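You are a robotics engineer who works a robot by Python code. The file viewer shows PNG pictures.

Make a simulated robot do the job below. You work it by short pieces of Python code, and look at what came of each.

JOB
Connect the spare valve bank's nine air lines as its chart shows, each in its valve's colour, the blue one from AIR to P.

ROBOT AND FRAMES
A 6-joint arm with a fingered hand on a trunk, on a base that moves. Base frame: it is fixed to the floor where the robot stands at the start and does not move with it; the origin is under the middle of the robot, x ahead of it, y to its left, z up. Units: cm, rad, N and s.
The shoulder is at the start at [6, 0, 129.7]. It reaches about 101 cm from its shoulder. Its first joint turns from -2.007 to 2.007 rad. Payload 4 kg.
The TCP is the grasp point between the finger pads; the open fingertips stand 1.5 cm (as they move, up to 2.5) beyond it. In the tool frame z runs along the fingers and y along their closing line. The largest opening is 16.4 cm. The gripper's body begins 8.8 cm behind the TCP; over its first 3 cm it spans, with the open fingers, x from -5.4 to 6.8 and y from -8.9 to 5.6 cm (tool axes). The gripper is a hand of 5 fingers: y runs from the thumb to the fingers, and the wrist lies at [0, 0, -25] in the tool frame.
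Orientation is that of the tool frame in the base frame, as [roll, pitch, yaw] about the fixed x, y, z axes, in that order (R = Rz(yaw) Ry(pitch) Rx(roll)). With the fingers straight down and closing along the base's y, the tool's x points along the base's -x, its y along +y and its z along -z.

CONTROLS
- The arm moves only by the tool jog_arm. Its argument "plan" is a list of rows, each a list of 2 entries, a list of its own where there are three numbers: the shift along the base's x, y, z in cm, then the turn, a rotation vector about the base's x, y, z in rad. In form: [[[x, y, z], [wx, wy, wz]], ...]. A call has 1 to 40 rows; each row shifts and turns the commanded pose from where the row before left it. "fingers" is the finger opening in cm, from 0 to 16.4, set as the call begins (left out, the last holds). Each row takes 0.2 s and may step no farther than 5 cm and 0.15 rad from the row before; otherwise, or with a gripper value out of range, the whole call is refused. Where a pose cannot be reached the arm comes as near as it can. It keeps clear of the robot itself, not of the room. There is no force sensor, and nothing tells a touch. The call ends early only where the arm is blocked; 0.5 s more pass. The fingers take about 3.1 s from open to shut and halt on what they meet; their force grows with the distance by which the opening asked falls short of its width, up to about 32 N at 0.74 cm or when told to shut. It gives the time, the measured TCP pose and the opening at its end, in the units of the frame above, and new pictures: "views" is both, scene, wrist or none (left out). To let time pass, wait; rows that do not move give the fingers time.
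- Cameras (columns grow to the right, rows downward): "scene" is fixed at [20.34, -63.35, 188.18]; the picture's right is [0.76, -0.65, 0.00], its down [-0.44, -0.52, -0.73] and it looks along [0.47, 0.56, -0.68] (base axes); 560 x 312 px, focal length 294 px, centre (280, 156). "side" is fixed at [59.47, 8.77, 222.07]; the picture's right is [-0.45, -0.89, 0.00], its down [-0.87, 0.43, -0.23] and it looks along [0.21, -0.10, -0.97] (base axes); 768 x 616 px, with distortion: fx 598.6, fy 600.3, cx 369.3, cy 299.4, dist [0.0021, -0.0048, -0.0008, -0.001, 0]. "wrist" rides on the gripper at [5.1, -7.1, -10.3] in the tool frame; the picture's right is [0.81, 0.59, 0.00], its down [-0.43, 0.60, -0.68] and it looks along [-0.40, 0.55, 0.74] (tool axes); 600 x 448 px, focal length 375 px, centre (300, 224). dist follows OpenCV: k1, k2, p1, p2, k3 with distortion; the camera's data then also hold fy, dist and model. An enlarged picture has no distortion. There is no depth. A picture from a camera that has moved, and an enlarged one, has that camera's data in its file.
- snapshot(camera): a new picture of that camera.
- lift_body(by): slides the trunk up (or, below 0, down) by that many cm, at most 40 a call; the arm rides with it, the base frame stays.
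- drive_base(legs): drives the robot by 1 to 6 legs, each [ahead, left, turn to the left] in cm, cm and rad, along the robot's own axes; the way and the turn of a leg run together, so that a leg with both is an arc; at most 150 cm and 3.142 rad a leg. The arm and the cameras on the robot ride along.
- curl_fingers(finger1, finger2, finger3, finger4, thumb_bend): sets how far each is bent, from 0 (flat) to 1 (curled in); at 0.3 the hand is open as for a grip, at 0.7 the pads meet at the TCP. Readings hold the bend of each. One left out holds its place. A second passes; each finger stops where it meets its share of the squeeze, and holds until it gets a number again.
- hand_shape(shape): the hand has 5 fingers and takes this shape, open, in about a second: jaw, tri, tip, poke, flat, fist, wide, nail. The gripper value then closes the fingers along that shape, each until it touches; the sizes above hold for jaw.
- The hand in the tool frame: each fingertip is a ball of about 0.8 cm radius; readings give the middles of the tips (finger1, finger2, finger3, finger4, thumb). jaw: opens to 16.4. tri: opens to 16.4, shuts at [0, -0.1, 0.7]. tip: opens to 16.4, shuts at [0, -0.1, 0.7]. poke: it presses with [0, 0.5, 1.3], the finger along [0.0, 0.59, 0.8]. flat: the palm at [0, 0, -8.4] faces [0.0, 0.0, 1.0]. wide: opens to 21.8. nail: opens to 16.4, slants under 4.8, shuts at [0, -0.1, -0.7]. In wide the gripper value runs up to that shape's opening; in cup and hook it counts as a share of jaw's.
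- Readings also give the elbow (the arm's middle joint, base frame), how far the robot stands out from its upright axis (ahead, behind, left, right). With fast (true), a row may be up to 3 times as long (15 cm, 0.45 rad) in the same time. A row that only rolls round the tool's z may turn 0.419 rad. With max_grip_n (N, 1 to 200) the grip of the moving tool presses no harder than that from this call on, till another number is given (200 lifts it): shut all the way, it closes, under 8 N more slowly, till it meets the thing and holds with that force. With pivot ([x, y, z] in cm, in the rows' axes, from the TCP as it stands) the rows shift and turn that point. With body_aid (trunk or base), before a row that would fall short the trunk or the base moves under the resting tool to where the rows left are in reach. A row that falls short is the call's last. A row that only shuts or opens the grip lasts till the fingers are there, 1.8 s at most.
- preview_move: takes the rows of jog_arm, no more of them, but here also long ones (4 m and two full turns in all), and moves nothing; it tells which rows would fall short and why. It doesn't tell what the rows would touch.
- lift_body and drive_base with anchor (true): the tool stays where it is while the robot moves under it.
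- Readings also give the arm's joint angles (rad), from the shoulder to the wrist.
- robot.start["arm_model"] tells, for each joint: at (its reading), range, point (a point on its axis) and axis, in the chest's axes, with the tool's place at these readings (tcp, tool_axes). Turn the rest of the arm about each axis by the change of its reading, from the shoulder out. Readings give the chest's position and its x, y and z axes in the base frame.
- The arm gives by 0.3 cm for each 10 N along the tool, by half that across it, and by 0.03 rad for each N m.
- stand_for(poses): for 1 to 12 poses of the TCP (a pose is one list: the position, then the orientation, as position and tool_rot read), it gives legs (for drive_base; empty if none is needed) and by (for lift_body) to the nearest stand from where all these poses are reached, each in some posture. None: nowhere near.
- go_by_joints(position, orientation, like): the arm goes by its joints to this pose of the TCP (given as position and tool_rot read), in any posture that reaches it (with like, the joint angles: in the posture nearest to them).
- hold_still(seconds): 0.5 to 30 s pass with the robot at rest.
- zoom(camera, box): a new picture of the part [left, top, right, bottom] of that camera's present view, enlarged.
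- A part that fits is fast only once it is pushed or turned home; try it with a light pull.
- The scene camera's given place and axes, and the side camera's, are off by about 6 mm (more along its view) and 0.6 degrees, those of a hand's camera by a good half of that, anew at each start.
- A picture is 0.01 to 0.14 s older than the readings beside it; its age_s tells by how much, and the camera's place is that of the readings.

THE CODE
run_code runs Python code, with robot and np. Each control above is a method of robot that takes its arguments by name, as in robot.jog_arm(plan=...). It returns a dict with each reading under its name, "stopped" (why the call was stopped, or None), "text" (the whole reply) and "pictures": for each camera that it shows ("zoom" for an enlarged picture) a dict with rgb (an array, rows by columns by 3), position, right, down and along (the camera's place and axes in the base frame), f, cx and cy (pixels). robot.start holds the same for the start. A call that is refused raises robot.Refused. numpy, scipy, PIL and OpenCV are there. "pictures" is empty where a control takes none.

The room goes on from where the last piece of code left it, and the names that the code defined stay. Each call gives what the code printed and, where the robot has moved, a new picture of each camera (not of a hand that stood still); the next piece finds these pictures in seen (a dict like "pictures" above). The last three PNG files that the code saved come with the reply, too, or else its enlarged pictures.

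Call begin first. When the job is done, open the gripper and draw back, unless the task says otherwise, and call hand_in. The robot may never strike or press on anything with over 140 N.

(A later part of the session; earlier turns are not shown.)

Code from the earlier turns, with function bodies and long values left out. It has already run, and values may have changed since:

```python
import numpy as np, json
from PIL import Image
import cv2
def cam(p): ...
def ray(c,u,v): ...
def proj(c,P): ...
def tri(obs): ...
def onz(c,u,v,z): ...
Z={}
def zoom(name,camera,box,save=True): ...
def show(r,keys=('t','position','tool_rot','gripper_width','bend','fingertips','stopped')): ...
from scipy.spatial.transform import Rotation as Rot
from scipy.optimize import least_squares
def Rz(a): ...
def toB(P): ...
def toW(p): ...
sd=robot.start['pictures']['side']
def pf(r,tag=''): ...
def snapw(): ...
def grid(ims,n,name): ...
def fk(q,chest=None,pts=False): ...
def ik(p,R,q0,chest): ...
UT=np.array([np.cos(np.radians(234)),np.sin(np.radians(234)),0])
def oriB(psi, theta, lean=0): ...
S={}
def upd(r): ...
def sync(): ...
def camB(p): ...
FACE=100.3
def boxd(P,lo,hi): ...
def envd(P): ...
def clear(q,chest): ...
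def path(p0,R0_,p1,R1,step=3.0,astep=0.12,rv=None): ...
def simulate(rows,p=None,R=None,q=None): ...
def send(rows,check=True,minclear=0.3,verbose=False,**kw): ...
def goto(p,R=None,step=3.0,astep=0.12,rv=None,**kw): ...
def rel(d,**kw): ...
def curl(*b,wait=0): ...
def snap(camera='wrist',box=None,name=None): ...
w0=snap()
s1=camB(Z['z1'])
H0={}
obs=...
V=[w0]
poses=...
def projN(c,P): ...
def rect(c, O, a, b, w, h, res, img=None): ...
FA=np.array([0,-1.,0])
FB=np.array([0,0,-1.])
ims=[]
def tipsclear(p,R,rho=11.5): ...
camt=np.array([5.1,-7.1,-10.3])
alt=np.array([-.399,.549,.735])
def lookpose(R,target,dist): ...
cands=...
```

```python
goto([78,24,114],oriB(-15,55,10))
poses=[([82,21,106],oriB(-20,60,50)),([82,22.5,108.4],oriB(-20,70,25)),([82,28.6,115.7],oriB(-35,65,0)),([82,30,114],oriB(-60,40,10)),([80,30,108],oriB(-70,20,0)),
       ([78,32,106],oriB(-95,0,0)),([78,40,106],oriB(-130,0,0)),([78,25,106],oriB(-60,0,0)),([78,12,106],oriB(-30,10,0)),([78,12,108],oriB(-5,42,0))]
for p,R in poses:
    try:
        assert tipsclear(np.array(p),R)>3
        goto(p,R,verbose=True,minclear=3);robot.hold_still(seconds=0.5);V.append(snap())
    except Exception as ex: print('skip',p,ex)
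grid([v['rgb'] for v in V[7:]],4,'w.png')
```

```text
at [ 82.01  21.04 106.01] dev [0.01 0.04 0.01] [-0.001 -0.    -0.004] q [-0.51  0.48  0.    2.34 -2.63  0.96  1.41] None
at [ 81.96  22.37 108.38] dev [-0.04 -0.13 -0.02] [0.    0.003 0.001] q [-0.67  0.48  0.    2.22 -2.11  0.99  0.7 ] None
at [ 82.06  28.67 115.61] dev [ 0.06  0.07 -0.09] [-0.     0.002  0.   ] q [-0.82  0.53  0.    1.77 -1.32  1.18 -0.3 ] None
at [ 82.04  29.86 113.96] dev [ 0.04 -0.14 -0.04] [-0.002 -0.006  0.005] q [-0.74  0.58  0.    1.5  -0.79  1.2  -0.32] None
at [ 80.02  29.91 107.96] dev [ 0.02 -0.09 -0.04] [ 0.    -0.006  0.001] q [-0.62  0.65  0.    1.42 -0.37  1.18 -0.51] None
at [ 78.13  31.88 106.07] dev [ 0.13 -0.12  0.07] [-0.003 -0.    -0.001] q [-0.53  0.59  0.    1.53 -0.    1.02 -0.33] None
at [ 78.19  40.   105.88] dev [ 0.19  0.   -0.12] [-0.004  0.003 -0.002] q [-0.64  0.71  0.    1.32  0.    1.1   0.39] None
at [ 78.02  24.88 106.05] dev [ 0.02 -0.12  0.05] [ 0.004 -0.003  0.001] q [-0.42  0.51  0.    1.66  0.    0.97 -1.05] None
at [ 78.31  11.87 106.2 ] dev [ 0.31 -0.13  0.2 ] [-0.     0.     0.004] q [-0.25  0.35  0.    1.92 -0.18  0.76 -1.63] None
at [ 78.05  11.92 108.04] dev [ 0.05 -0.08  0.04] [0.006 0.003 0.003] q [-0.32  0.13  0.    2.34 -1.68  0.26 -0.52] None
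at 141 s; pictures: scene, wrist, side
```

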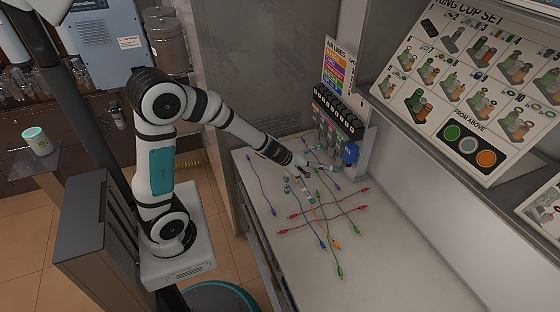

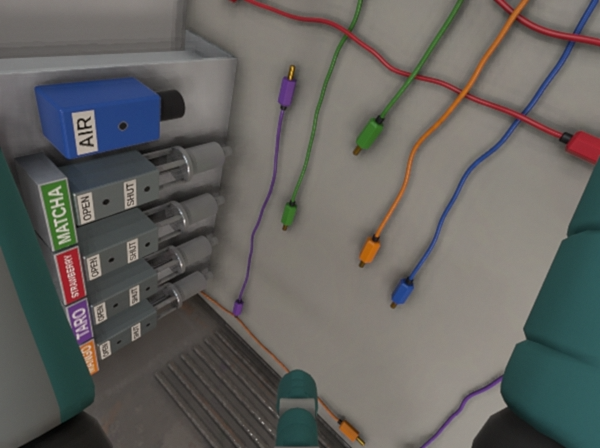

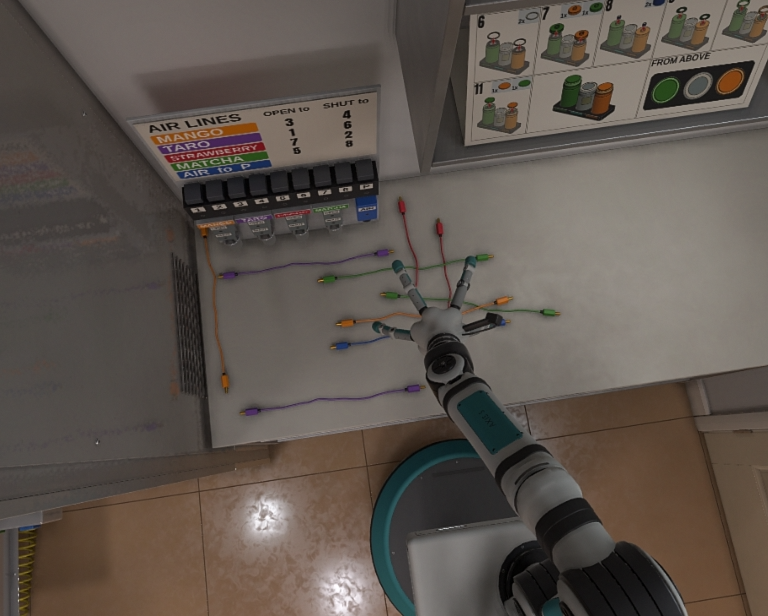

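```python
# nominal mount from first views
def camR(c): return np.c_[c['right'],c['down'],c['along']]
Ms=[(v['tR'].T@(v['position']-v['tp']),v['tR'].T@camR(v)) for v in V[:7]]
for a,b in Ms[:4]: print(a,Rot.from_matrix(b).as_rotvec())
NOM_t=np.mean([a for a,b in Ms],0);NOM_R=Rot.from_matrix([b for a,b in Ms]).mean().as_matrix()
HOLE={}
for i,k in enumerate('12345678P'): HOLE[k]=np.array([FACE,52.85-4*i,113.7])
for i,k in enumerate('MTSG'):
    HOLE[k+'O']=np.array([FACE,51.65-7.8*i,104.4]);HOLE[k+'S']=np.array([FACE,51.65-7.8*i,100.2])
HOLE['AIR']=np.array([FACE,20.85,102.3])
RES=0.025
def templ(k):
    n=int(1.3/RES)|1;y,x=(np.mgrid[:n,:n]-n//2)*RES;r=np.hypot(x,y)
    if k in '12345678P': t=np.where((r>.35)&(r<.44),1.,0.)-0.15*(r<.35)
    elif k=='AIR': t=np.where(r<.35,0.,np.where(r<.44,1.2,0.6))
    else: t=np.where(r<.35,0.,np.where(r<.43,1.1,1.))
    return cv2.GaussianBlur(t.astype('f4'),(0,0),0.05/RES)
def findhole(c,k,win=0.6,P=None):
    P=HOLE[k] if P is None else P
    uv,z=projN(c,P);h,w=c['rgb'].shape[:2]
    if z<=0 or not(8<uv[0]<w-8 and 8<uv[1]<h-8): return None
    g=cv2.cvtColor(c['rgb'],cv2.COLOR_RGB2GRAY).astype('f4')
    t=templ(k);sz=(t.shape[0]+2*int(win/RES))*RES
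    im=rect(c,P,FA,FB,sz,sz,RES,g)
    m=cv2.matchTemplate(im,t,cv2.TM_CCOEFF_NORMED);iy,ix=np.unravel_index(m.argmax(),m.shape)
    if not(0<ix<m.shape[1]-1 and 0<iy<m.shape[0]-1): return None
    sx=0.5*(m[iy,ix-1]-m[iy,ix+1])/(m[iy,ix-1]-2*m[iy,ix]+m[iy,ix+1]);sy=0.5*(m[iy-1,ix]-m[iy+1,ix])/(m[iy-1,ix]-2*m[iy,ix]+m[iy+1,ix])
    Q=P+FA*(ix+sx-(m.shape[1]-1)/2)*RES+FB*(iy+sy-(m.shape[0]-1)/2)*RES
    return projN(c,Q)[0],float(m.max()),Q
OB=[]
for i,v in enumerate(V):
    s=''
    for k in HOLE:
        f=findhole(v,k,0.8)
        if f and f[1]>0.72: OB.append((i,k,f[0]));s+=f' {k}:{f[1]:.2f}'
    print(i,s)
```

```text
[  5.041  -7.22  -10.363] [-0.72  -0.234  0.597]
[  5.081  -7.075 -10.134] [-0.721 -0.237  0.6  ]
[  5.183  -7.099 -10.19 ] [-0.717 -0.234  0.599]
[  5.13   -6.931 -10.176] [-0.719 -0.236  0.601]
0  1:0.80 2:0.81 3:0.82 4:0.86 5:0.91 6:0.93 7:0.94 8:0.95 MO:0.94 MS:0.94 TO:0.92 TS:0.96 SO:0.97 SS:0.97 GO:0.98 GS:0.98 AIR:0.95
1  1:0.87 2:0.88 3:0.91 4:0.93 5:0.95 6:0.96 7:0.96 8:0.96 P:0.91 MO:0.91 MS:0.92 TO:0.95 TS:0.95 SO:0.99 SS:0.98 GO:0.99 GS:0.99 AIR:0.95
2  1:0.94 2:0.93 3:0.96 4:0.97 5:0.93 6:0.96 7:0.88 MO:0.96 MS:0.95 TO:0.98 TS:0.99 SO:0.99 SS:0.99 GO:0.99 GS:0.99
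3  1:0.92 2:0.95 3:0.97 4:0.95 5:0.94 MO:0.95 MS:0.95 TO:0.99 TS:0.99 SO:0.99 SS:0.99
4  7:0.89 GO:0.99 GS:0.99 AIR:0.95
5  7:0.96 8:0.96 P:0.89 GO:0.99 GS:0.99 AIR:0.95
6  2:0.78 3:0.78 4:0.85 5:0.88 6:0.92 7:0.96 8:0.95 MO:0.93 MS:0.94 TO:0.92 TS:0.93 SO:0.97 SS:0.97 GO:0.98 GS:0.99
7 
8  1:0.78 2:0.83 3:0.86 4:0.88 5:0.91 6:0.91 7:0.96 8:0.95 P:0.97 MO:0.94 MS:0.93 TO:0.95 TS:0.96 SO:0.97 SS:0.97 GO:0.99 GS:0.99 AIR:0.95
9  2:0.92 3:0.92 4:0.93 5:0.95 6:0.94 7:0.95 8:0.93 P:0.96 TO:0.97 TS:0.97 SO:0.99 SS:0.98 GO:0.98 GS:0.98 AIR:0.94
10  4:0.95 5:0.95 6:0.94 7:0.95 8:0.96 P:0.96 MO:0.96 MS:0.95 TO:0.98 TS:0.98 SO:0.99 SS:0.99 GO:0.99 GS:0.98 AIR:0.96
11  MS:0.94 SO:0.99 SS:0.99 GO:0.99 GS:0.99 AIR:0.95
12  MO:0.95 MS:0.95 TO:0.98 TS:0.98 SS:0.99 GO:0.99 GS:0.99 AIR:0.95
13  TO:0.99 TS:0.99 SO:0.99 SS:0.99 GS:0.96 AIR:0.95
14  TO:0.95 TS:0.95 SO:0.97 SS:0.98 GO:0.89 GS:0.99
15  TS:0.93 SO:0.93 SS:0.94 GS:0.97
16  MO:0.94 MS:0.95 TO:0.94 TS:0.94 SO:0.93 SS:0.95 GO:0.97 GS:0.97 AIR:0.95
at 141 s; pictures: none, as the robot has not moved
```

```python
NOM_t=np.array([5.1,-7.1,-10.25])
keys=list(HOLE);used=sorted(set(i for i,k,uv in OB))
def layout(x):
    n0,l0,z0,yaw,lv,zo,zs,za,dn1,dn2,pv=x
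    H={}
    for i,k in enumerate('12345678P'): H[k]=np.array([0,16-4*i,0.])
    for i,k in enumerate('MTSG'):
        H[k+'O']=np.array([dn1,lv-pv*i,zo]);H[k+'S']=np.array([dn1,lv-pv*i,zs])
    H['AIR']=np.array([dn2,-16,za])
    return {k:Rz(yaw)@v+[n0,l0,z0] for k,v in H.items()}
def res(x,ret=False):
    H=layout(x[:11]);mt=NOM_t+x[11:14];mR=Rot.from_rotvec(x[14:17]).as_matrix()@NOM_R;off=x[17:20];aoff=x[20:23]
    out=[x[11:14]/0.35,x[14:17]/0.007,off/0.5,aoff/0.01];cams={};info=[]
    for j,i in enumerate(used):
        v=V[i];d=x[23+6*j:29+6*j]
        tp=v['cp']+d[:3];tR=Rot.from_rotvec(d[3:]).as_matrix()@v['cR']
        Rr=camR(v)@NOM_R.T;pr=v['position']-Rr@NOM_t
        e1=tp-pr;a1=Rot.from_matrix(tR@Rr.T).as_rotvec();e2=tp-v['tp'];a2=Rot.from_matrix(tR@v['tR'].T).as_rotvec()
        out+=[(d[:3]-off)/0.1,(d[3:]-aoff)/0.004,e1/0.1,a1/0.002,e2/0.1,a2/0.002];info.append(np.r_[d,e1,a1,e2,a2])
        Rc=tR@mR;cams[i]=dict(position=tp+tR@mt,right=Rc[:,0],down=Rc[:,1],along=Rc[:,2],f=v['f'],cx=v['cx'],cy=v['cy'])
    px=np.array([projN(cams[i],H[k])[0]-uv for i,k,uv in OB])
    if ret: return H,mt,mR,np.array(info),px,cams
    return np.concatenate(out+[px.ravel()/0.15])
x0=np.r_[FACE,36.85,113.7,0,14.8,-9.3,-13.5,-11.4,0,0,7.8,np.zeros(12+6*len(used))]
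sol=least_squares(res,x0,loss='soft_l1',f_scale=2)
H,mt,mR,info,px,cams=res(sol.x,True)
cov=np.linalg.inv(sol.jac.T@sol.jac);sd_=np.sqrt(np.diag(cov))
print(sol.x[:23].round(4));print(sd_[:23].round(4));print('px rms',px.std(0),np.abs(px).max())
print('std',info.std(0).round(4));print('mean',info.mean(0).round(4))
print(info[:,:6].round(3))
```

```text
[100.764  37.53  112.857   0.003  14.801  -9.3   -13.499 -11.299   0.009   0.004   7.8    -0.262   0.581   0.624   0.001   0.002  -0.003   0.077  -0.074
  -0.016  -0.     -0.001   0.001]
[0.04  0.035 0.048 0.001 0.013 0.007 0.008 0.011 0.015 0.021 0.004 0.032 0.049 0.044 0.001 0.001 0.001 0.032 0.033 0.033 0.001 0.001 0.001]
px rms [0.036 0.04 ] 0.15130251873975453
std [0.065 0.064 0.07  0.002 0.003 0.002 0.055 0.061 0.078 0.001 0.001 0.001 0.073 0.069 0.045 0.001 0.001 0.001]
mean [ 0.079 -0.074 -0.015 -0.    -0.001  0.001 -0.002 -0.001  0.007  0.    -0.     0.    -0.003  0.002 -0.006  0.     0.    -0.   ]
[[-0.028 -0.014  0.052  0.001 -0.004 -0.001]
 [ 0.089  0.009 -0.023 -0.002 -0.     0.004]
 [ 0.054 -0.041 -0.05  -0.001  0.004 -0.002]
 [ 0.049 -0.08   0.009 -0.002 -0.001  0.003]
 [ 0.213 -0.189 -0.046  0.001 -0.005  0.001]
 [ 0.079 -0.134 -0.14   0.    -0.002  0.003]
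 [-0.023 -0.091 -0.038 -0.005 -0.003  0.002]
 [ 0.03   0.02  -0.023  0.002  0.003  0.002]
 [ 0.048  0.026 -0.119 -0.001  0.001  0.001]
 [ 0.102 -0.055 -0.051 -0.004 -0.002  0.006]
 [ 0.07  -0.112 -0.017  0.001 -0.006  0.   ]
 [ 0.067 -0.14   0.042 -0.002  0.    -0.001]
 [ 0.122 -0.022 -0.078 -0.001  0.004  0.001]
 [ 0.081 -0.083  0.048  0.002 -0.003 -0.001]
 [ 0.223 -0.154  0.155 -0.     0.001  0.003]
 [ 0.09  -0.124  0.037  0.004  0.002  0.002]]
at 141 s; pictures: none, as the robot has not moved
```

```python
def res2(y):
    x=y[:-2];f0=[v['f'] for v in V]
    global layout
    old=layout
    def lay(z):
        H=old(z);c=np.array(z[:3]);return {k:c+(v-c)*(1+y[-1]) for k,v in H.items()}
    layout=lay
    for v in V: v['f']=v['f']*(1+y[-2])
    try: r=res(x)
    finally:
        layout=old
        for v,f in zip(V,f0): v['f']=f
    return r
s2=least_squares(res2,np.r_[sol.x,0,0],loss='soft_l1',f_scale=2);print(s2.x[:17].round(3),s2.x[-2:],s2.cost,sol.cost)
HOLE=H;MT=mt;MR=mR;FACE=100.75;BYAW=sol.x[3]
S['cp']=S['cp']+sol.x[17:20]
def fixcam(c,tp=None,tR=None):
    # corrected wrist camera from blended pose
    if tp is None:
        Rr=camR(c)@NOM_R.T;pr=c['position']-Rr@NOM_t
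        tp=(pr+c['tp']+c['cp'])/3 if np.linalg.norm(c['cp']-pr)<0.45 else (pr+c['tp'])/2
        tR=Rot.from_matrix([Rr,c['tR']]).mean().as_matrix()
    d=dict(c);Rc=tR@MR;d.update(position=tp+tR@MT,right=Rc[:,0],down=Rc[:,1],along=Rc[:,2],tp=tp,tR=tR);return d
def wsnap(box=None,name=None):
    c=fixcam(snap('wrist',box))
    if name: Image.fromarray(c['rgb']).save(name+'.png');Z[name]=c
    return c
for k in HOLE: print(k,HOLE[k].round(2))
for i in cams: V[i].update(cams[i])
ims=[rect(V[i],[88,25,87.2],[0,-1,0],[-1,0,0],30,24,0.05) for i in (0,1,5,16)]
grid(ims,2,'r.png')
```

```text
[100.745  37.524 112.851   0.003  14.802  -9.301 -13.499 -11.3     0.009   0.006   7.8    -0.268   0.588   0.631   0.001   0.002  -0.003] [ 0.    -0.001] 62.55917021961856 62.75738673503467
1 [100.71  53.53 112.86]
2 [100.72  49.53 112.86]
3 [100.74  45.53 112.86]
4 [100.75  41.53 112.86]
5 [100.76  37.53 112.86]
6 [100.78  33.53 112.86]
7 [100.79  29.53 112.86]
8 [100.8   25.53 112.86]
P [100.82  21.53 112.86]
MO [100.72  52.33 103.56]
MS [100.72  52.33  99.36]
TO [100.75  44.53 103.56]
TS [100.75  44.53  99.36]
SO [100.78  36.73 103.56]
SS [100.78  36.73  99.36]
GO [100.8   28.93 103.56]
GS [100.8   28.93  99.36]
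AIR [100.82  21.53 101.56]
at 141 s; pictures: r.png
```

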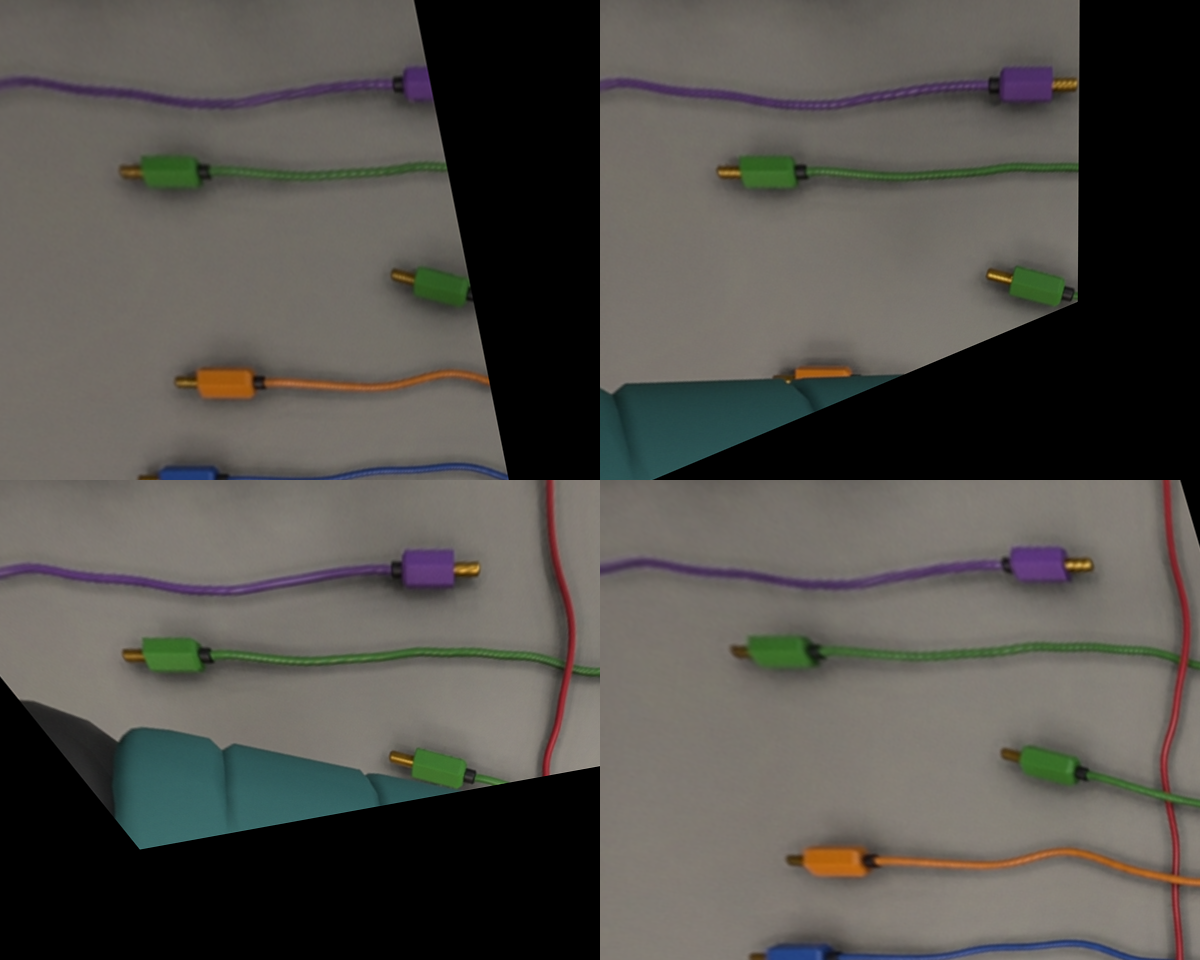

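```python
TABLE=86.0;WALL=61.5
PINT=-0.5*UT+np.array([0,0,0.7])
def gop(P,R=None,**kw):
    R=S['cR'] if R is None else R
    return goto(np.array(P,float)-R@PINT,R,**kw)
def pinchpos(): return S['cp']+S['cR']@PINT
def tuck():
    curl(.5,.5,.5,.5,.5)
    curl(None,1.0,None,None,None)
    curl(None,None,None,None,0.88,wait=0.5)
    return curl(None,None,None,0.81,None,wait=0.5)
goto([78,0,106],oriB(-45,42))
pf(tuck())
pf(curl(.57,None,.57,None,None))
gop([80.7,-7.0,94],oriB(-95,42),verbose=True);upd(robot.hold_still(seconds=0.5))
c=wsnap(None,'w0')
print(projN(c,[80.7,-7,86.7]))
```

```text
[0.5, 0.99, 0.5, 0.76, 0.87] [[4.67, -1.47, 0.65], [-1.33, -1.49, -4.52], [-2.9, 4.03, 0.59], [-0.01, 0.17, -0.25], [-0.07, 1.58, -1.62]]
 [0.56, 0.99, 0.56, 0.76, 0.87] [[3.47, -1.14, 0.53], [-1.26, -1.43, -4.59], [-2.18, 3.04, 0.59], [0.14, 0.14, -0.43], [-0.07, 1.58, -1.62]]
at [80.93 -6.97 94.86] dev [ 0.22 -0.06  0.01] [0.002 0.001 0.   ] q [-0.14  0.81  0.    1.67 -0.85  1.05 -0.13] None
(array([404.082, 150.273]), np.float64(18.135033797647232))
at 152 s; pictures: scene, wrist, side, w0.png
```

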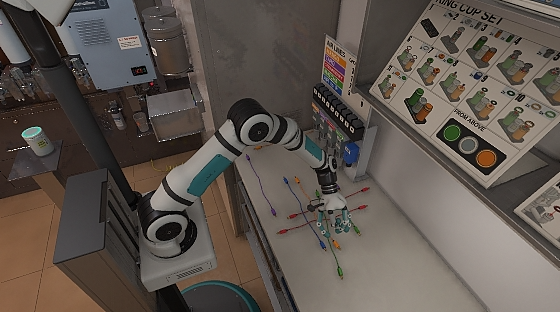

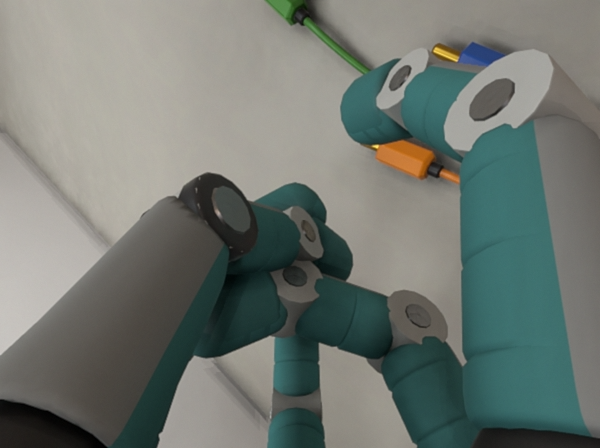

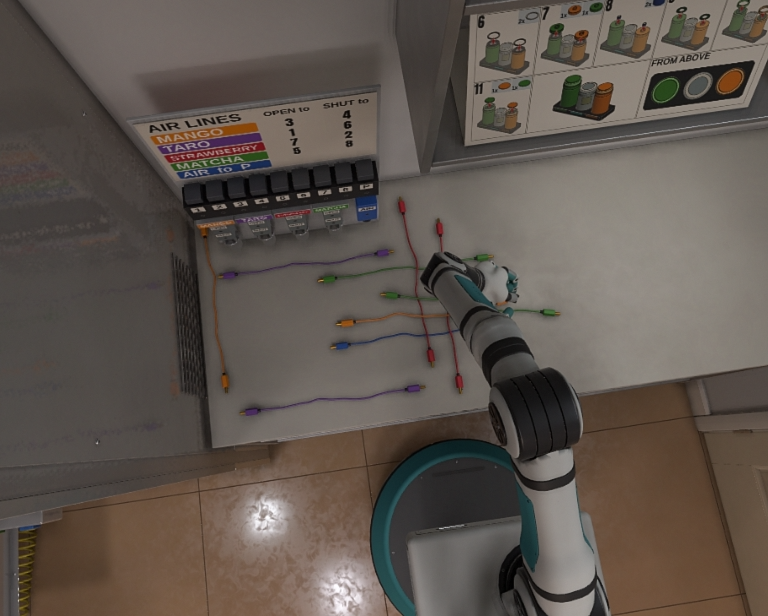

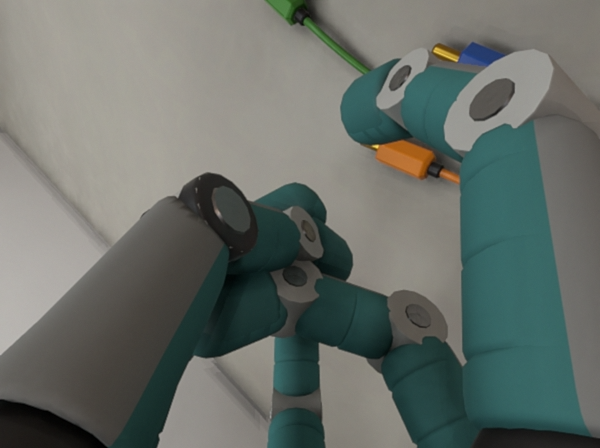

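```python
def tuck():
    curl(.5,.5,.5,.5,.5)
    curl(None,None,None,0.95,1.0,wait=0.5)
    return curl(None,0.84,None,None,None,wait=0.5)
pf(tuck())
pf(curl(.57,None,.57,None,None))
def zoomat(P,half,name=None,camera='wrist'):
    c0=wsnap() if camera=='wrist' else snap(camera)
    uv,z=projN(c0,P);h=half*c0['f']/z;H_,W_=c0['rgb'].shape[:2];hw=max(h*W_/H_,W_/12);h=hw*H_/W_
    u=np.clip(uv[0],hw,W_-hw);v=np.clip(uv[1],h,H_-h)
    box=[u-hw,v-h,u+hw,v+h]
    return wsnap(box,name) if camera=='wrist' else snap(camera,box,name)
gop([80.7,-1,90.5],oriB(-80,42));upd(robot.hold_still(seconds=0.5))
A1=zoomat([80.7,-7.2,86.7],3,'A1')
gop([85,-10,91],oriB(-150,20));upd(robot.hold_still(seconds=0.5))
A2=zoomat([80.7,-7.2,86.7],3,'A2')
```

```text
[0.5, 0.79, 0.5, 0.9, 1.0] [[4.7, -1.49, 0.72], [-0.34, -0.38, -0.94], [-2.91, 4.05, 0.71], [1.46, 0.44, -2.84], [0.03, 2.99, -4.43]]
 [0.56, 0.79, 0.56, 0.9, 1.0] [[3.6, -0.95, 0.66], [-0.34, -0.47, -0.93], [-2.18, 2.94, 0.61], [1.46, 0.44, -2.84], [0.03, 2.99, -4.43]]
at 162 s; pictures: scene, wrist, side, A1.png, A2.png
```

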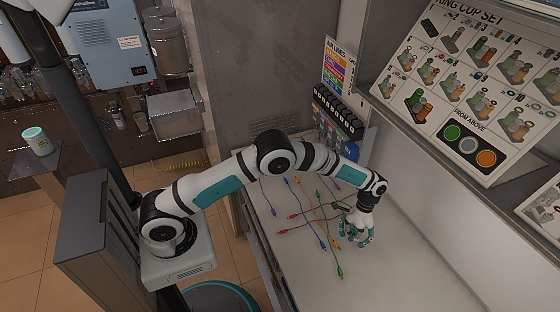

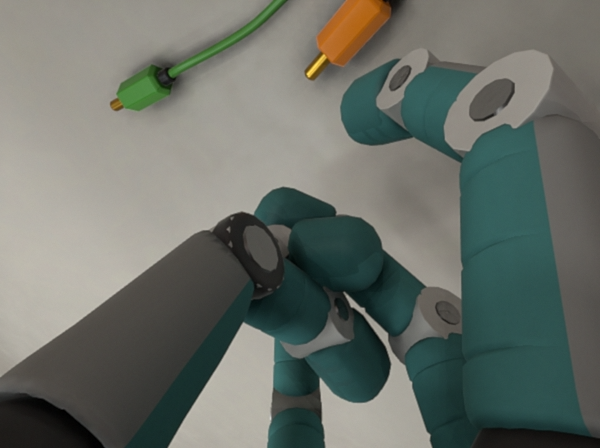

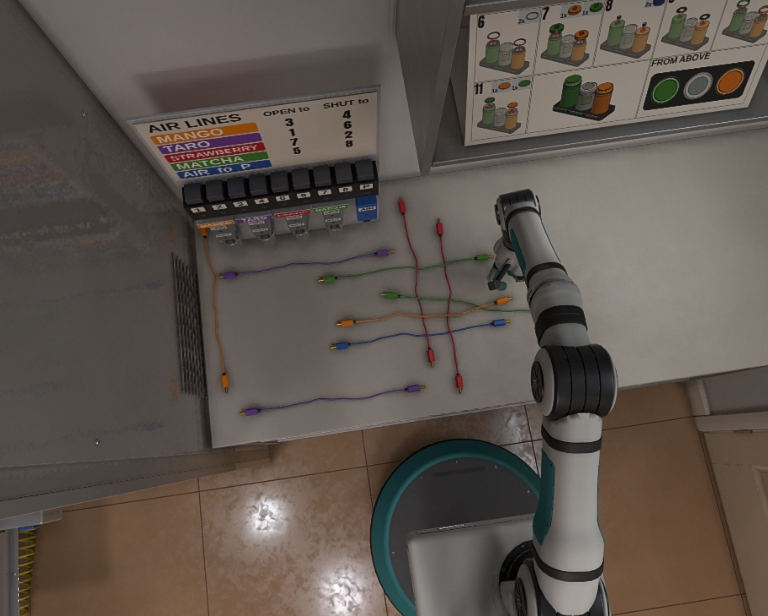

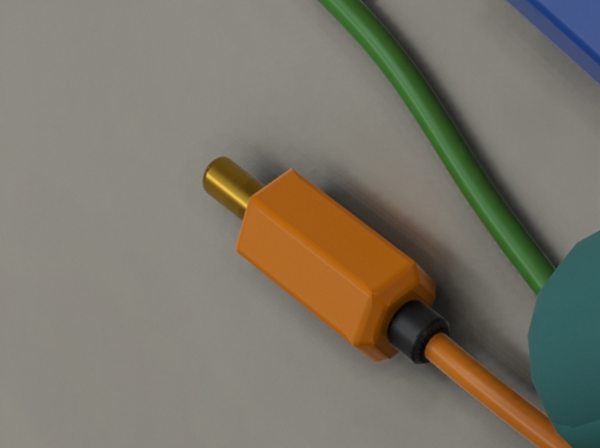

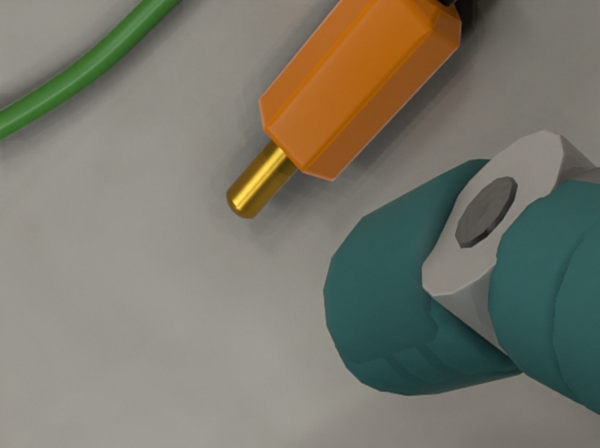

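```python
DIM=dict(Rh=0.87,L=2.6,ch=0.25,Rc=0.65,rp=0.28,Lp=1.3,rc=0.38,Lc=0.6)
def plugpts(D=None):
    D=D or DIM
    a=np.radians(np.arange(6)*60);hx=np.c_[np.zeros(6),np.cos(a),np.sin(a)];X=np.array([1.,0,0])
    body=np.vstack([hx*D['Rh'],hx*D['Rh']-X*(D['L']-D['ch']),hx*D['Rc']-X*D['L']])
    a=np.radians(np.arange(24)*15);ci=np.c_[np.zeros(24),np.cos(a),np.sin(a)]
    rr=0.16
    pin=np.vstack([ci*D['rp']]+[ci*(D['rp']-rr+rr*np.cos(t))+X*(D['Lp']-rr+rr*np.sin(t)) for t in (0,.5,1.0,1.57)])
    col=np.vstack([ci*D['rc']-X*D['L'],ci*D['rc']-X*(D['L']+D['Lc'])])
    return body,pin,col
def plugR(yaw,pitch,roll): return Rot.from_euler('ZYX',[yaw,-pitch,roll],degrees=True).as_matrix()
HUE=dict(orange=27,red=352,purple=276,green=105,blue=222)
def maps(c,colour):
    key='m_'+colour
    if key in c: return c[key]
    im=cv2.GaussianBlur(c['rgb'].astype('f4')/255,(0,0),0.8);hsv=cv2.cvtColor(im,cv2.COLOR_RGB2HSV)
    h,s,v=hsv[...,0],hsv[...,1],hsv[...,2]
    def hd(x): return np.abs((h-x+180)%360-180)
    sg=lambda x:1/(1+np.exp(-np.clip(x,-30,30)))
    body=sg(((8 if colour=='orange' else 18 if colour=='red' else 24)-hd(HUE[colour]))/1.5)*sg((s-0.42+(0.1 if colour=='purple' else 0))/0.04)*sg((v-0.1)/0.02)
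    pin=sg((14-hd(45 if colour=='orange' else 40))/1.5)*sg((s-0.38)/0.04)*sg((v-0.09)/0.02)
    teal=sg((22-hd(178))/2)*sg((s-0.3)/0.04)
    c[key]=(body.astype('f4'),pin.astype('f4'),cv2.dilate(teal.astype('f4'),np.ones((3,3))));return c[key]
def hull(uv): return cv2.convexHull(uv.astype('f4'),returnPoints=False).ravel()
def inpoly(poly,pts,m=0): 
    poly=poly.astype('f4');return np.array([cv2.pointPolygonTest(poly,(float(a),float(b)),True)>-m for a,b in pts])
def samp(im,uv): return cv2.remap(im,uv[...,0].astype('f4'),uv[...,1].astype('f4'),cv2.INTER_LINEAR,borderMode=cv2.BORDER_CONSTANT,borderValue=np.nan)
def matches(c,colour,p,R,rng_cm,D=None):
    parts=plugpts(D);mp=maps(c,colour);sc_=c['f']/projN(c,p)[1]
    uvs=[projN(c,P@R.T+p)[0] for P in parts];hs=[hull(u) for u in uvs];out=[]
    for j in (0,1):
        u=uvs[j];h=hs[j];cen=u[h].mean(0)
        I0=[];I1=[];T=[];N=[];acc=0
        for a,b in zip(h,np.roll(h,-1)):
            e=u[b]-u[a];ln=np.linalg.norm(e)
            if ln<1e-6: continue
            n=np.array([e[1],-e[0]])/ln;n*=np.sign(n@(u[a]-cen));st=(0.08 if j==0 else 0.04)*sc_
            while acc<ln: I0.append(a);I1.append(b);T.append(acc/ln);N.append(n);acc+=st
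            acc-=ln
        I0,I1,T,N=map(np.array,(I0,I1,T,N));X=u[I0]*(1-T[:,None])+u[I1]*T[:,None]
        ok=np.ones(len(X),bool)
        for jj in range(3):
            if jj!=j: ok&=~inpoly(uvs[jj][hs[jj]],X,0.06*sc_)
        rr=max(rng_cm*sc_,2.5);ts=np.linspace(-rr,rr,41)
        G=X[:,None,:]+ts[None,:,None]*N[:,None,:];pr=samp(mp[j],G);tl=samp(mp[2],G)
        for i in np.where(ok)[0]:
            q=pr[i]
            if np.isnan(q).any(): continue
            cr=np.where((q[:-1]>0.5)&(q[1:]<=0.5))[0]
            if len(cr)==0: continue
            k=cr[-1] if j==1 else cr[np.argmin(np.abs(ts[cr]))]
            t=ts[k]+(ts[1]-ts[0])*(q[k]-0.5)/(q[k]-q[k+1])
            k2=min(40,k+1+int(np.ceil(2/(ts[1]-ts[0]))))
            if tl[i,k:k2+1].max()>0.5 and t<-0.05*sc_: continue
            out.append((j,I0[i],I1[i],T[i],*N[i],*(X[i]+t*N[i])))
    return np.array(out).reshape(-1,8),sc_
def edgeres(c,M,sc_,p,R,D=None):
    if len(M)==0: return np.zeros(0)
    parts=plugpts(D);r=np.zeros(len(M))
    for j in (0,1):
        m=M[:,0]==j;u=projN(c,parts[j]@R.T+p)[0];A=M[m]
        X=u[A[:,1].astype(int)]*(1-A[:,3:4])+u[A[:,2].astype(int)]*A[:,3:4]
        r[m]=((X-A[:,6:8])*A[:,4:6]).sum(1)/sc_
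    return r
def overlay(c,p,R,D=None,extra=()):
    im=c['rgb'].copy()
    for P,col in zip(plugpts(D),[(255,255,255),(0,255,255),(255,0,255)]):
        u=projN(c,P@R.T+p)[0];cv2.polylines(im,[(u[hull(u)]*16).astype('i4')],True,col,1,cv2.LINE_AA,4)
    for P in extra:
        u=projN(c,P)[0];cv2.drawMarker(im,(int(round(u[0])),int(round(u[1]))),(255,255,0),cv2.MARKER_CROSS,9,1)
    return im
Pt,e=tri([(A1,213,170),(A2,240,208)]);print(Pt,e)
Pf,e=tri([(A1,270,222),(A2,296,150)]);print(Pf,e)
d=Pt-Pf;x=np.r_[Pt-1.25*d/np.linalg.norm(d),np.degrees(np.arctan2(d[1],d[0])),0,0,[DIM[k] for k in('Rh','L','Rc','rp','Lp')],0,0,0]
def un(x):
    D=dict(DIM);D.update(zip(('Rh','L','Rc','rp','Lp'),x[6:11]));return x[:3],plugR(*x[3:6]),D
for rg in (0.5,0.4,0.3,0.2,0.12,0.08,0.08):
    p,R,D=un(x);M1,s1_=matches(A1,'orange',p,R,rg,D);M2,s2_=matches(A2,'orange',p+x[11:],R,rg,D)
    f=lambda x:np.r_[edgeres(A1,M1,s1_,*un(x))/0.02,edgeres(A2,M2,s2_,un(x)[0]+x[11:],*un(x)[1:])/0.02,x[11:]/0.05]
    so=least_squares(f,x,loss='cauchy',f_scale=rg/0.08);x=so.x
print(x,len(M1),len(M2),np.median(np.abs(so.fun))*0.02)
p,R,D=un(x);grid([overlay(A1,p,R,D),overlay(A2,p+x[11:],R,D)],2,'o.png')
```

```text
[81.843 -9.812 85.576] [0.04, 0.04]
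[81.733 -8.503 85.599] [0.01, 0.01]
[ 81.64   -8.424  85.601 -81.848  -0.133  -0.1     0.808   2.751   0.586   0.289   1.406   0.001   0.001  -0.005] 135 144 0.0045670747511155655
at 162 s; pictures: o.png
```

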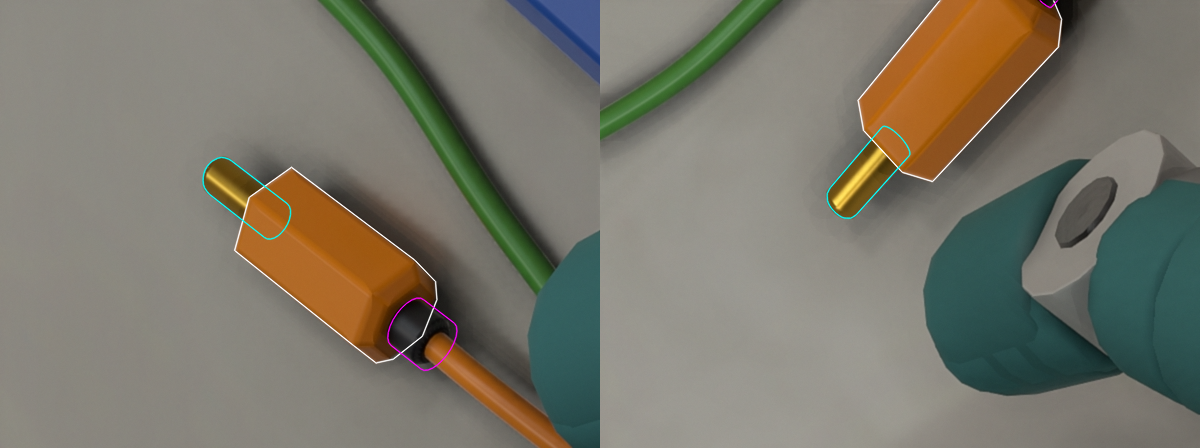

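```python
DIM.update(Rh=0.805,L=2.75,Rc=0.586,rp=0.285,Lp=1.4,Lc=0.55,rc=0.37)
TABLE=84.9;PZ=85.6
def detect(c,colours=HUE,cen=(85,15),w=100,h=60,res=0.1):
    out=[];O=np.array([cen[0],cen[1],PZ]);a=np.array([0,-1.,0]);b=np.array([-1.,0,0])
    for col in colours:
        mp=maps(c,col);B=rect(c,O,a,b,w,h,res,mp[0]);G=rect(c,O,a,b,w,h,res,mp[1])
        K=cv2.getStructuringElement(cv2.MORPH_ELLIPSE,(9,9))
        m=cv2.morphologyEx((B>0.5).astype('u1'),cv2.MORPH_OPEN,K);n,lab,st,ce=cv2.connectedComponentsWithStats(m)
        for i in range(1,n):
            ar=st[i,4]*res*res
            if not 2.2<ar<7.5: continue
            yy,xx=np.nonzero(lab==i);w_,v_=np.linalg.eigh(np.cov(xx,yy));d=v_[:,1]
            if w_[1]/w_[0]>7: continue
            sc2=[]
            for sgn in (1,-1):
                pts=ce[i]+sgn*d*np.arange(1.7,2.6,0.1)[:,None]/res
                sc2.append(np.nanmean(samp(cv2.dilate(G,np.ones((5,5))),pts[None])))
            d=d*(1 if sc2[0]>sc2[1] else -1)
            P=O+a*(ce[i][0]-(m.shape[1]-1)/2)*res+b*(ce[i][1]-(m.shape[0]-1)/2)*res;dv=a*d[0]+b*d[1]
            if max(sc2)>0.15: out.append((col,P,float(np.degrees(np.arctan2(dv[1],dv[0]))),round(float(max(sc2)),2)))
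    return out
def fit_table(c,colour,cen,yaw,rgs=(0.5,0.35,0.2,0.12,0.1),free=False,roll=0):
    # cen = body centre guess; returns front-face centre, R, params, quality
    x=np.r_[np.array(cen[:2])+1.375*np.array([np.cos(np.radians(yaw)),np.sin(np.radians(yaw))]),PZ,yaw,0,roll]
    sig=np.array([0.15,6,20]) if free else np.array([0.01,0.3,1])
    for rg in rgs:
        M,s_=matches(c,colour,x[:3],plugR(*x[3:]),rg)
        if len(M)<15: return x,(len(M),9)
        f=lambda x:np.r_[edgeres(c,M,s_,x[:3],plugR(*x[3:]))/0.03,np.array([x[2]-PZ,x[4],x[5]-roll])/sig]
        so=least_squares(f,x,loss='cauchy',f_scale=rg/0.1);x=so.x
    return x,(len(M),round(float(np.median(np.abs(so.fun[:len(M)]))*0.03),3))
from collections import defaultdict
PL=[]
for i in cams:
    for col,P,yw,s in detect(V[i]):
        if P[0]>99 and P[1]>18: continue
        x,qq=fit_table(V[i],col,P,yw)
        if qq[0]>70 and qq[1]<0.03:
            for e in PL:
                if e[0]==col and np.linalg.norm(e[1][0][:2]-x[:2])<1.5: e[1].append(x);break
            else: PL.append([col,[x]])
for col,xs in PL: print(col,len(xs),np.median(xs,0)[:4].round(2),np.std(xs,0)[:2].round(2))
```

```text
orange 8 [81.36 30.49 85.6  88.39] [0.01 0.04]
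orange 1 [  70.7    58.37   85.6  -168.29] [0. 0.]
purple 11 [96.69 56.84 85.6  90.86] [0.03 0.11]
purple 1 [64.39 54.3  85.6  90.64] [0. 0.]
green 15 [92.38 33.37 85.6  90.11] [0.02 0.06]
green 10 [86.69 19.28 85.6  75.36] [0.03 0.06]
blue 4 [76.22 32.38 85.6  89.63] [0.02 0.04]
purple 11 [ 96.98  17.25  85.6  -89.37] [0.02 0.08]
red 6 [109.01  12.27  85.6   -0.79] [0.03 0.06]
red 1 [110.86  12.    84.32   1.1 ] [0. 0.]
red 2 [102.23   4.09  85.6   -5.73] [0.03 0.03]
green 1 [93.58 34.35 84.05 93.08] [0. 0.]
red 1 [ 69.77  11.35  85.6  180.3 ] [0. 0.]
purple 1 [ 64.35  15.16  85.6  -90.86] [0. 0.]
blue 2 [76.53 36.3  81.35 90.49] [0.12 0.44]
at 162 s; pictures: none, as the robot has not moved
```

```python
def park():
    if pinchpos()[2]<97: rel([0,0,97-pinchpos()[2]])
    gop([72,-28,104],oriB(-75,25))
park()
KN=[(col,np.median(xs,0)) for col,xs in PL if abs(np.median(xs,0)[2]-PZ)<0.05]+[('orange',np.array([81.64,-8.42,85.6,-81.85,0,0]))]
CORR={'side':np.zeros(6),'scene':np.zeros(6)}
def corr(c,x):
    d=dict(c);Rm=Rot.from_rotvec(x[3:]).as_matrix()
    d.update(position=c['position']+x[:3],right=Rm@c['right'],down=Rm@c['down'],along=Rm@c['along']);return d
def fsnap(camera,box,name=None):
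    c=corr(snap(camera,box),CORR[camera])
    if name: Image.fromarray(c['rgb']).save(name+'.png');Z[name]=c
    return c
SB=[[190,170,400,338],[370,170,580,338],[190,280,400,448],[370,280,580,448]]
obsS=[]
for box in SB:
    c=snap('side',box)
    for col,P,yw,s in detect(c):
        x,qq=fit_table(c,col,P,yw)
        for k,xk in KN:
            if k==col and np.linalg.norm(xk[:2]-x[:2])<3.5 and qq[0]>70:
                obsS.append((c,xk[:3],projN(c,x[:3])[0]));print(col,(x[:4]-xk[:4]).round(2),qq)
cb=snap('side',[170,150,390,260])
for k in HOLE:
    f=findhole(cb,k,1.0,H0[k]*[0,1,1]+[100.3,0,0])
    if f and f[1]>0.7: obsS.append((cb,HOLE[k],f[0]));print(k,round(f[1],2),end=' ')
f=lambda x:np.r_[np.concatenate([(projN(corr(c,x),P)[0]-uv)/c['f']*130/0.05 for c,P,uv in obsS]),x[:3]/0.8,x[3:]/0.012]
so=least_squares(f,np.zeros(6),loss='soft_l1');CORR['side']=so.x;print(so.x,np.abs(so.fun[:-6]).round(1))
```

```text
orange [ 0.08 -1.11 -0.    0.77] (163, 0.024)
purple [ 0.05 -1.23  0.    0.35] (158, 0.013)
purple [ 0.08 -1.39  0.   -0.78] (158, 0.01)
green [ 0.07 -1.12  0.   -0.56] (161, 0.012)
green [ 0.06 -1.15  0.   -0.22] (159, 0.013)
orange [-0.06 -1.47  0.    0.23] (155, 0.017)
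red [ 0.18 -1.27  0.    1.8 ] (148, 0.008)
red [ 0.13 -1.29  0.    2.26] (149, 0.01)
purple [ 0.05 -1.23  0.    0.31] (158, 0.015)
green [ 0.06 -1.15  0.   -0.22] (159, 0.012)
orange [ 0.06 -1.11 -0.    0.75] (163, 0.025)
orange [ 0.05 -1.12 -0.   -9.56] (162, 0.016)
purple [ 0.08 -0.98  0.   -1.16] (158, 0.009)
green [ 0.04 -1.15  0.   -0.18] (158, 0.012)
blue [ 0.05 -1.05  0.    0.18] (162, 0.012)
orange [-0.07 -1.47  0.    0.24] (155, 0.016)
red [-0.04 -1.22  0.    0.08] (160, 0.011)
purple [-0.05 -1.24 -0.    0.84] (160, 0.012)
green [ 0.04 -1.15  0.   -0.26] (160, 0.014)
1 0.83 2 0.82 3 0.83 4 0.83 5 0.82 6 0.82 7 0.84 8 0.84 P 0.84 MO 0.9 TO 0.93 TS 0.92 SO 0.93 SS 0.92 GO 0.93 GS 0.92 AIR 0.85 [ 0.034 -0.248 -0.633  0.009 -0.     0.004] [0.  0.6 0.  1.  5.2 0.1 0.2 0.6 0.6 0.  1.9 0.5 0.8 0.2 1.  0.1 0.1 1.  0.6 0.  0.1 0.3 2.2 0.1 0.2 0.7 0.6 0.3 0.7 0.3 1.8 0.8 0.9 0.4 2.1 0.6 0.6 0.3 0.2
 0.  0.2 0.  0.1 0.1 0.  0.2 0.1 0.  0.2 0.3 0.2 0.4 0.3 0.2 0.3 0.3 0.5 0.4 0.3 0.2 0.3 0.5 0.1 0.2 0.2 0.3 0.  0.3 0.1 0.5 0.1 0.4]
at 166 s; pictures: scene, wrist, side, 187_zoom.png, 188_zoom.png, 189_zoom.png
```

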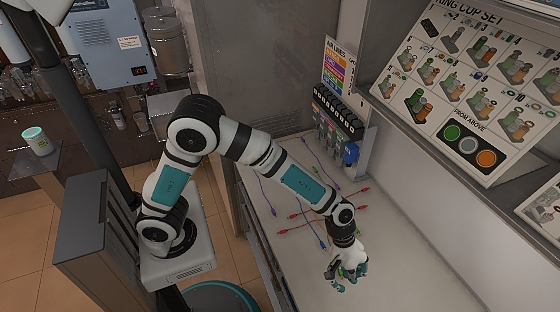

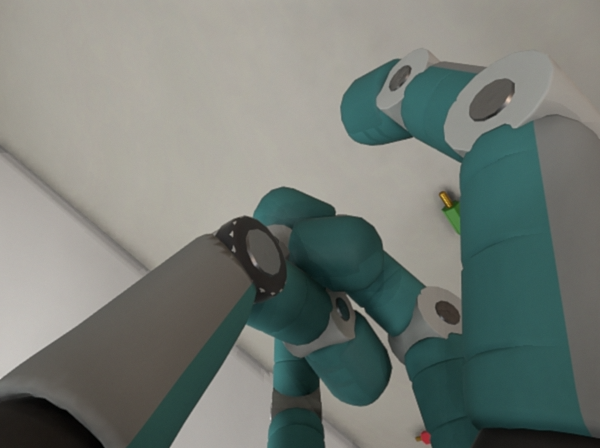

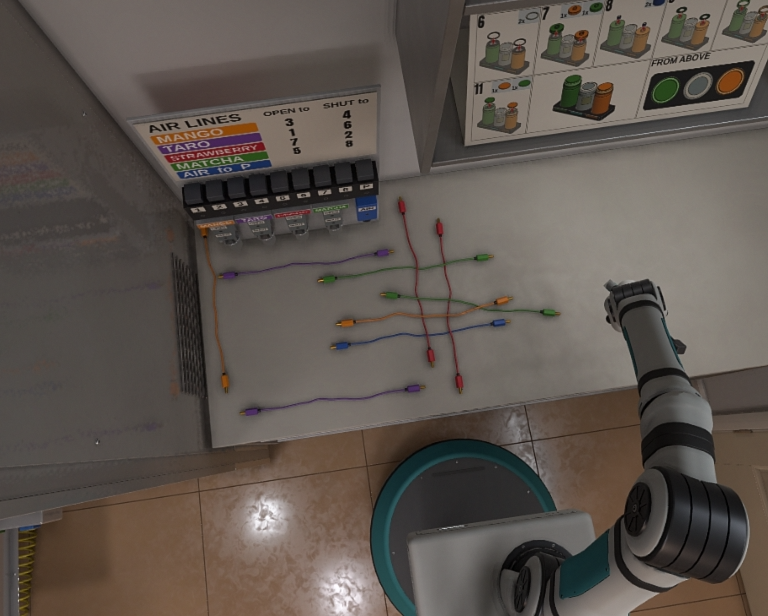

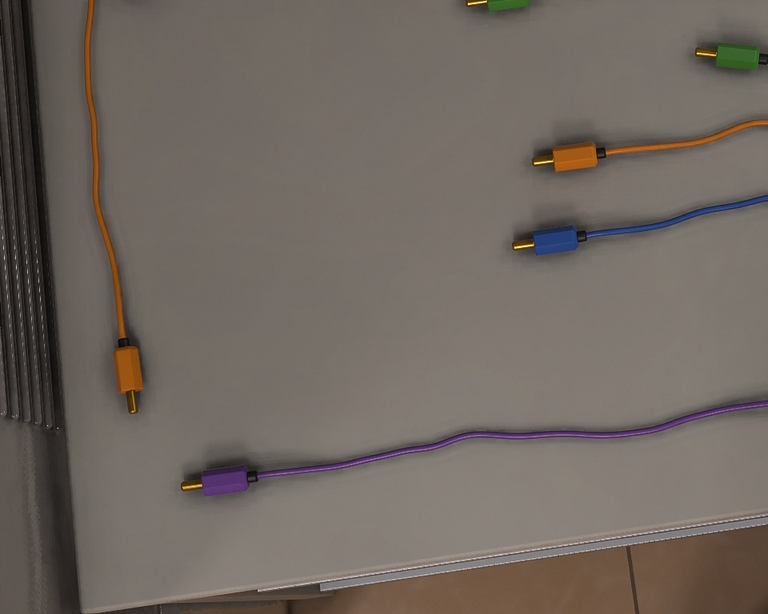

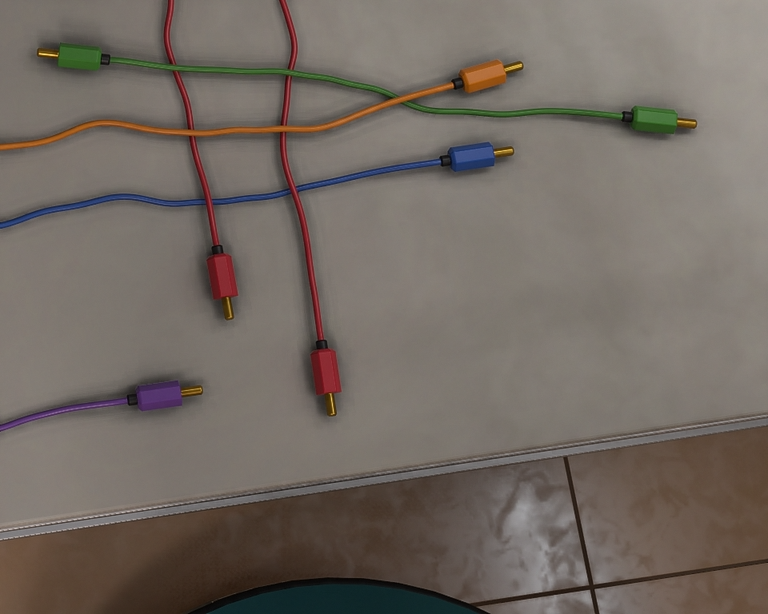

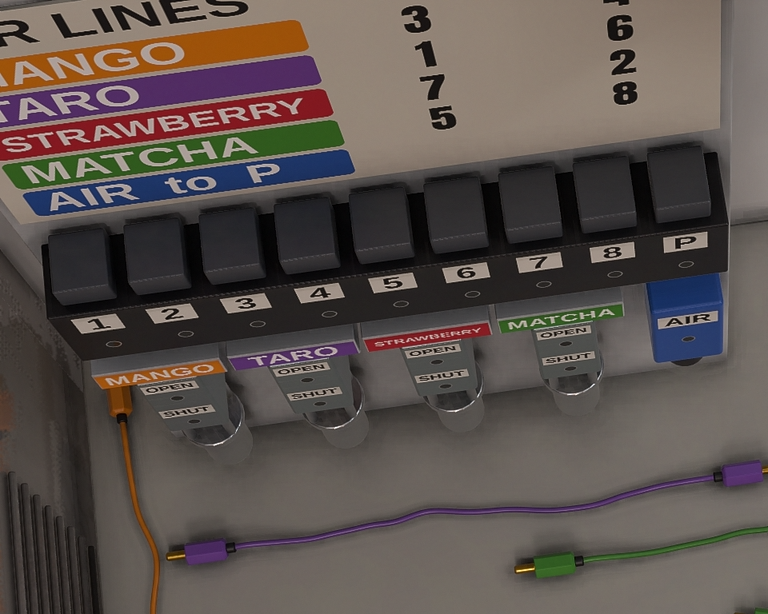

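```python
def survey(name='map',show_=True):
    cs=[fsnap('side',b) for b in SB];out=[]
    for c in cs:
        for col,P,yw,s in detect(c):
            x,qq=fit_table(c,col,P,yw)
            if qq[0]>90 and qq[1]<0.04:
                dup=[o for o in out if o[0]==col and np.linalg.norm(o[1][:2]-x[:2])<1.5]
                if not dup: out.append([col,x,qq])
                elif qq[0]>dup[0][2][0]: dup[0][1:]=[x,qq]
    out.sort(key=lambda o:(o[0],-o[1][1]))
    c=fsnap('side',[170,130,590,466]);res=0.1;O=np.array([85,22,PZ]);im=rect(c,O,[0,-1,0],[-1,0,0],90,62,res)
    im=np.clip(im*1.25,0,255).astype('u1')
    px=lambda n,l:(int(round((O[1]-l)/res+449.5)),int(round((O[0]-n)/res+309.5)))
    for l in range(-20,70,10):
        cv2.putText(im,str(l),(px(0,l)[0]-8,612),0,0.45,(255,255,0),1,cv2.LINE_AA)
        for n in range(60,120,10): cv2.drawMarker(im,px(n,l),(255,255,255),cv2.MARKER_CROSS,5,1)
    for n in range(60,120,10): cv2.putText(im,str(n),(870,px(n,0)[1]+4),0,0.45,(255,255,0),1,cv2.LINE_AA)
    for i,(col,x,qq) in enumerate(out):
        cv2.putText(im,str(i),(px(*x[:2])[0]+8,px(*x[:2])[1]-10),0,0.5,(0,255,255),1,cv2.LINE_AA)
        if show_: print(i,col,x[:2].round(2),round((x[3]+180)%360-180,1),qq)
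    Image.fromarray(im).save(name+'.png');S['plugs']=out;return out
survey()
c=fsnap('side',[120,70,400,280])
Image.fromarray(rect(c,[106.3,37.5,131],FA,FB,44,24,0.06)).save('chart.png')
sdc=corr(camB(sd),CORR['side'])
for uv in [(211,447),(197,250),(205,380),(700,380),(410,177)]: print(onz(sdc,*uv,TABLE).round(1))
Image.fromarray(np.clip(rect(V[0],[85,60,TABLE],[0,-1,0],[-1,0,0],20,60,0.1)*1.5,0,255).astype('u1')).save('wall.png')
```

```text
0 blue [76.25 32.41] 89.9 (159, 0.011)
1 blue [76.38 -6.81] -89.3 (155, 0.012)
2 green [92.35 33.38] 89.6 (159, 0.011)
3 green [86.7  19.31] 75.2 (159, 0.014)
4 green [92.34 -5.9 ] -90.5 (155, 0.012)
5 green [ 76.76 -18.63] -104.1 (157, 0.009)
6 orange [70.68 58.26] -177.6 (162, 0.014)
7 orange [81.4  30.49] 89.2 (162, 0.021)
8 orange [81.58 -8.5 ] -81.1 (155, 0.013)
9 purple [96.64 56.56] 90.1 (156, 0.01)
10 purple [64.43 54.3 ] 89.7 (157, 0.009)
11 purple [96.93 17.26] -89.0 (157, 0.014)
12 purple [64.37 15.05] -89.8 (161, 0.012)
13 red [109.03  12.31] 1.2 (148, 0.01)
14 red [69.78 11.3 ] -179.4 (160, 0.013)
15 red [63.03  6.  ] 178.4 (162, 0.012)
16 red [102.22   4.15] -3.2 (148, 0.01)
[58.1 62.8 84.9]
[104.2  62.5  84.9]
[73.  63.  84.9]
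[ 57.  -48.1  84.9]
[115.5   9.   84.9]
at 166 s; pictures: map.png, chart.png, wall.png
```

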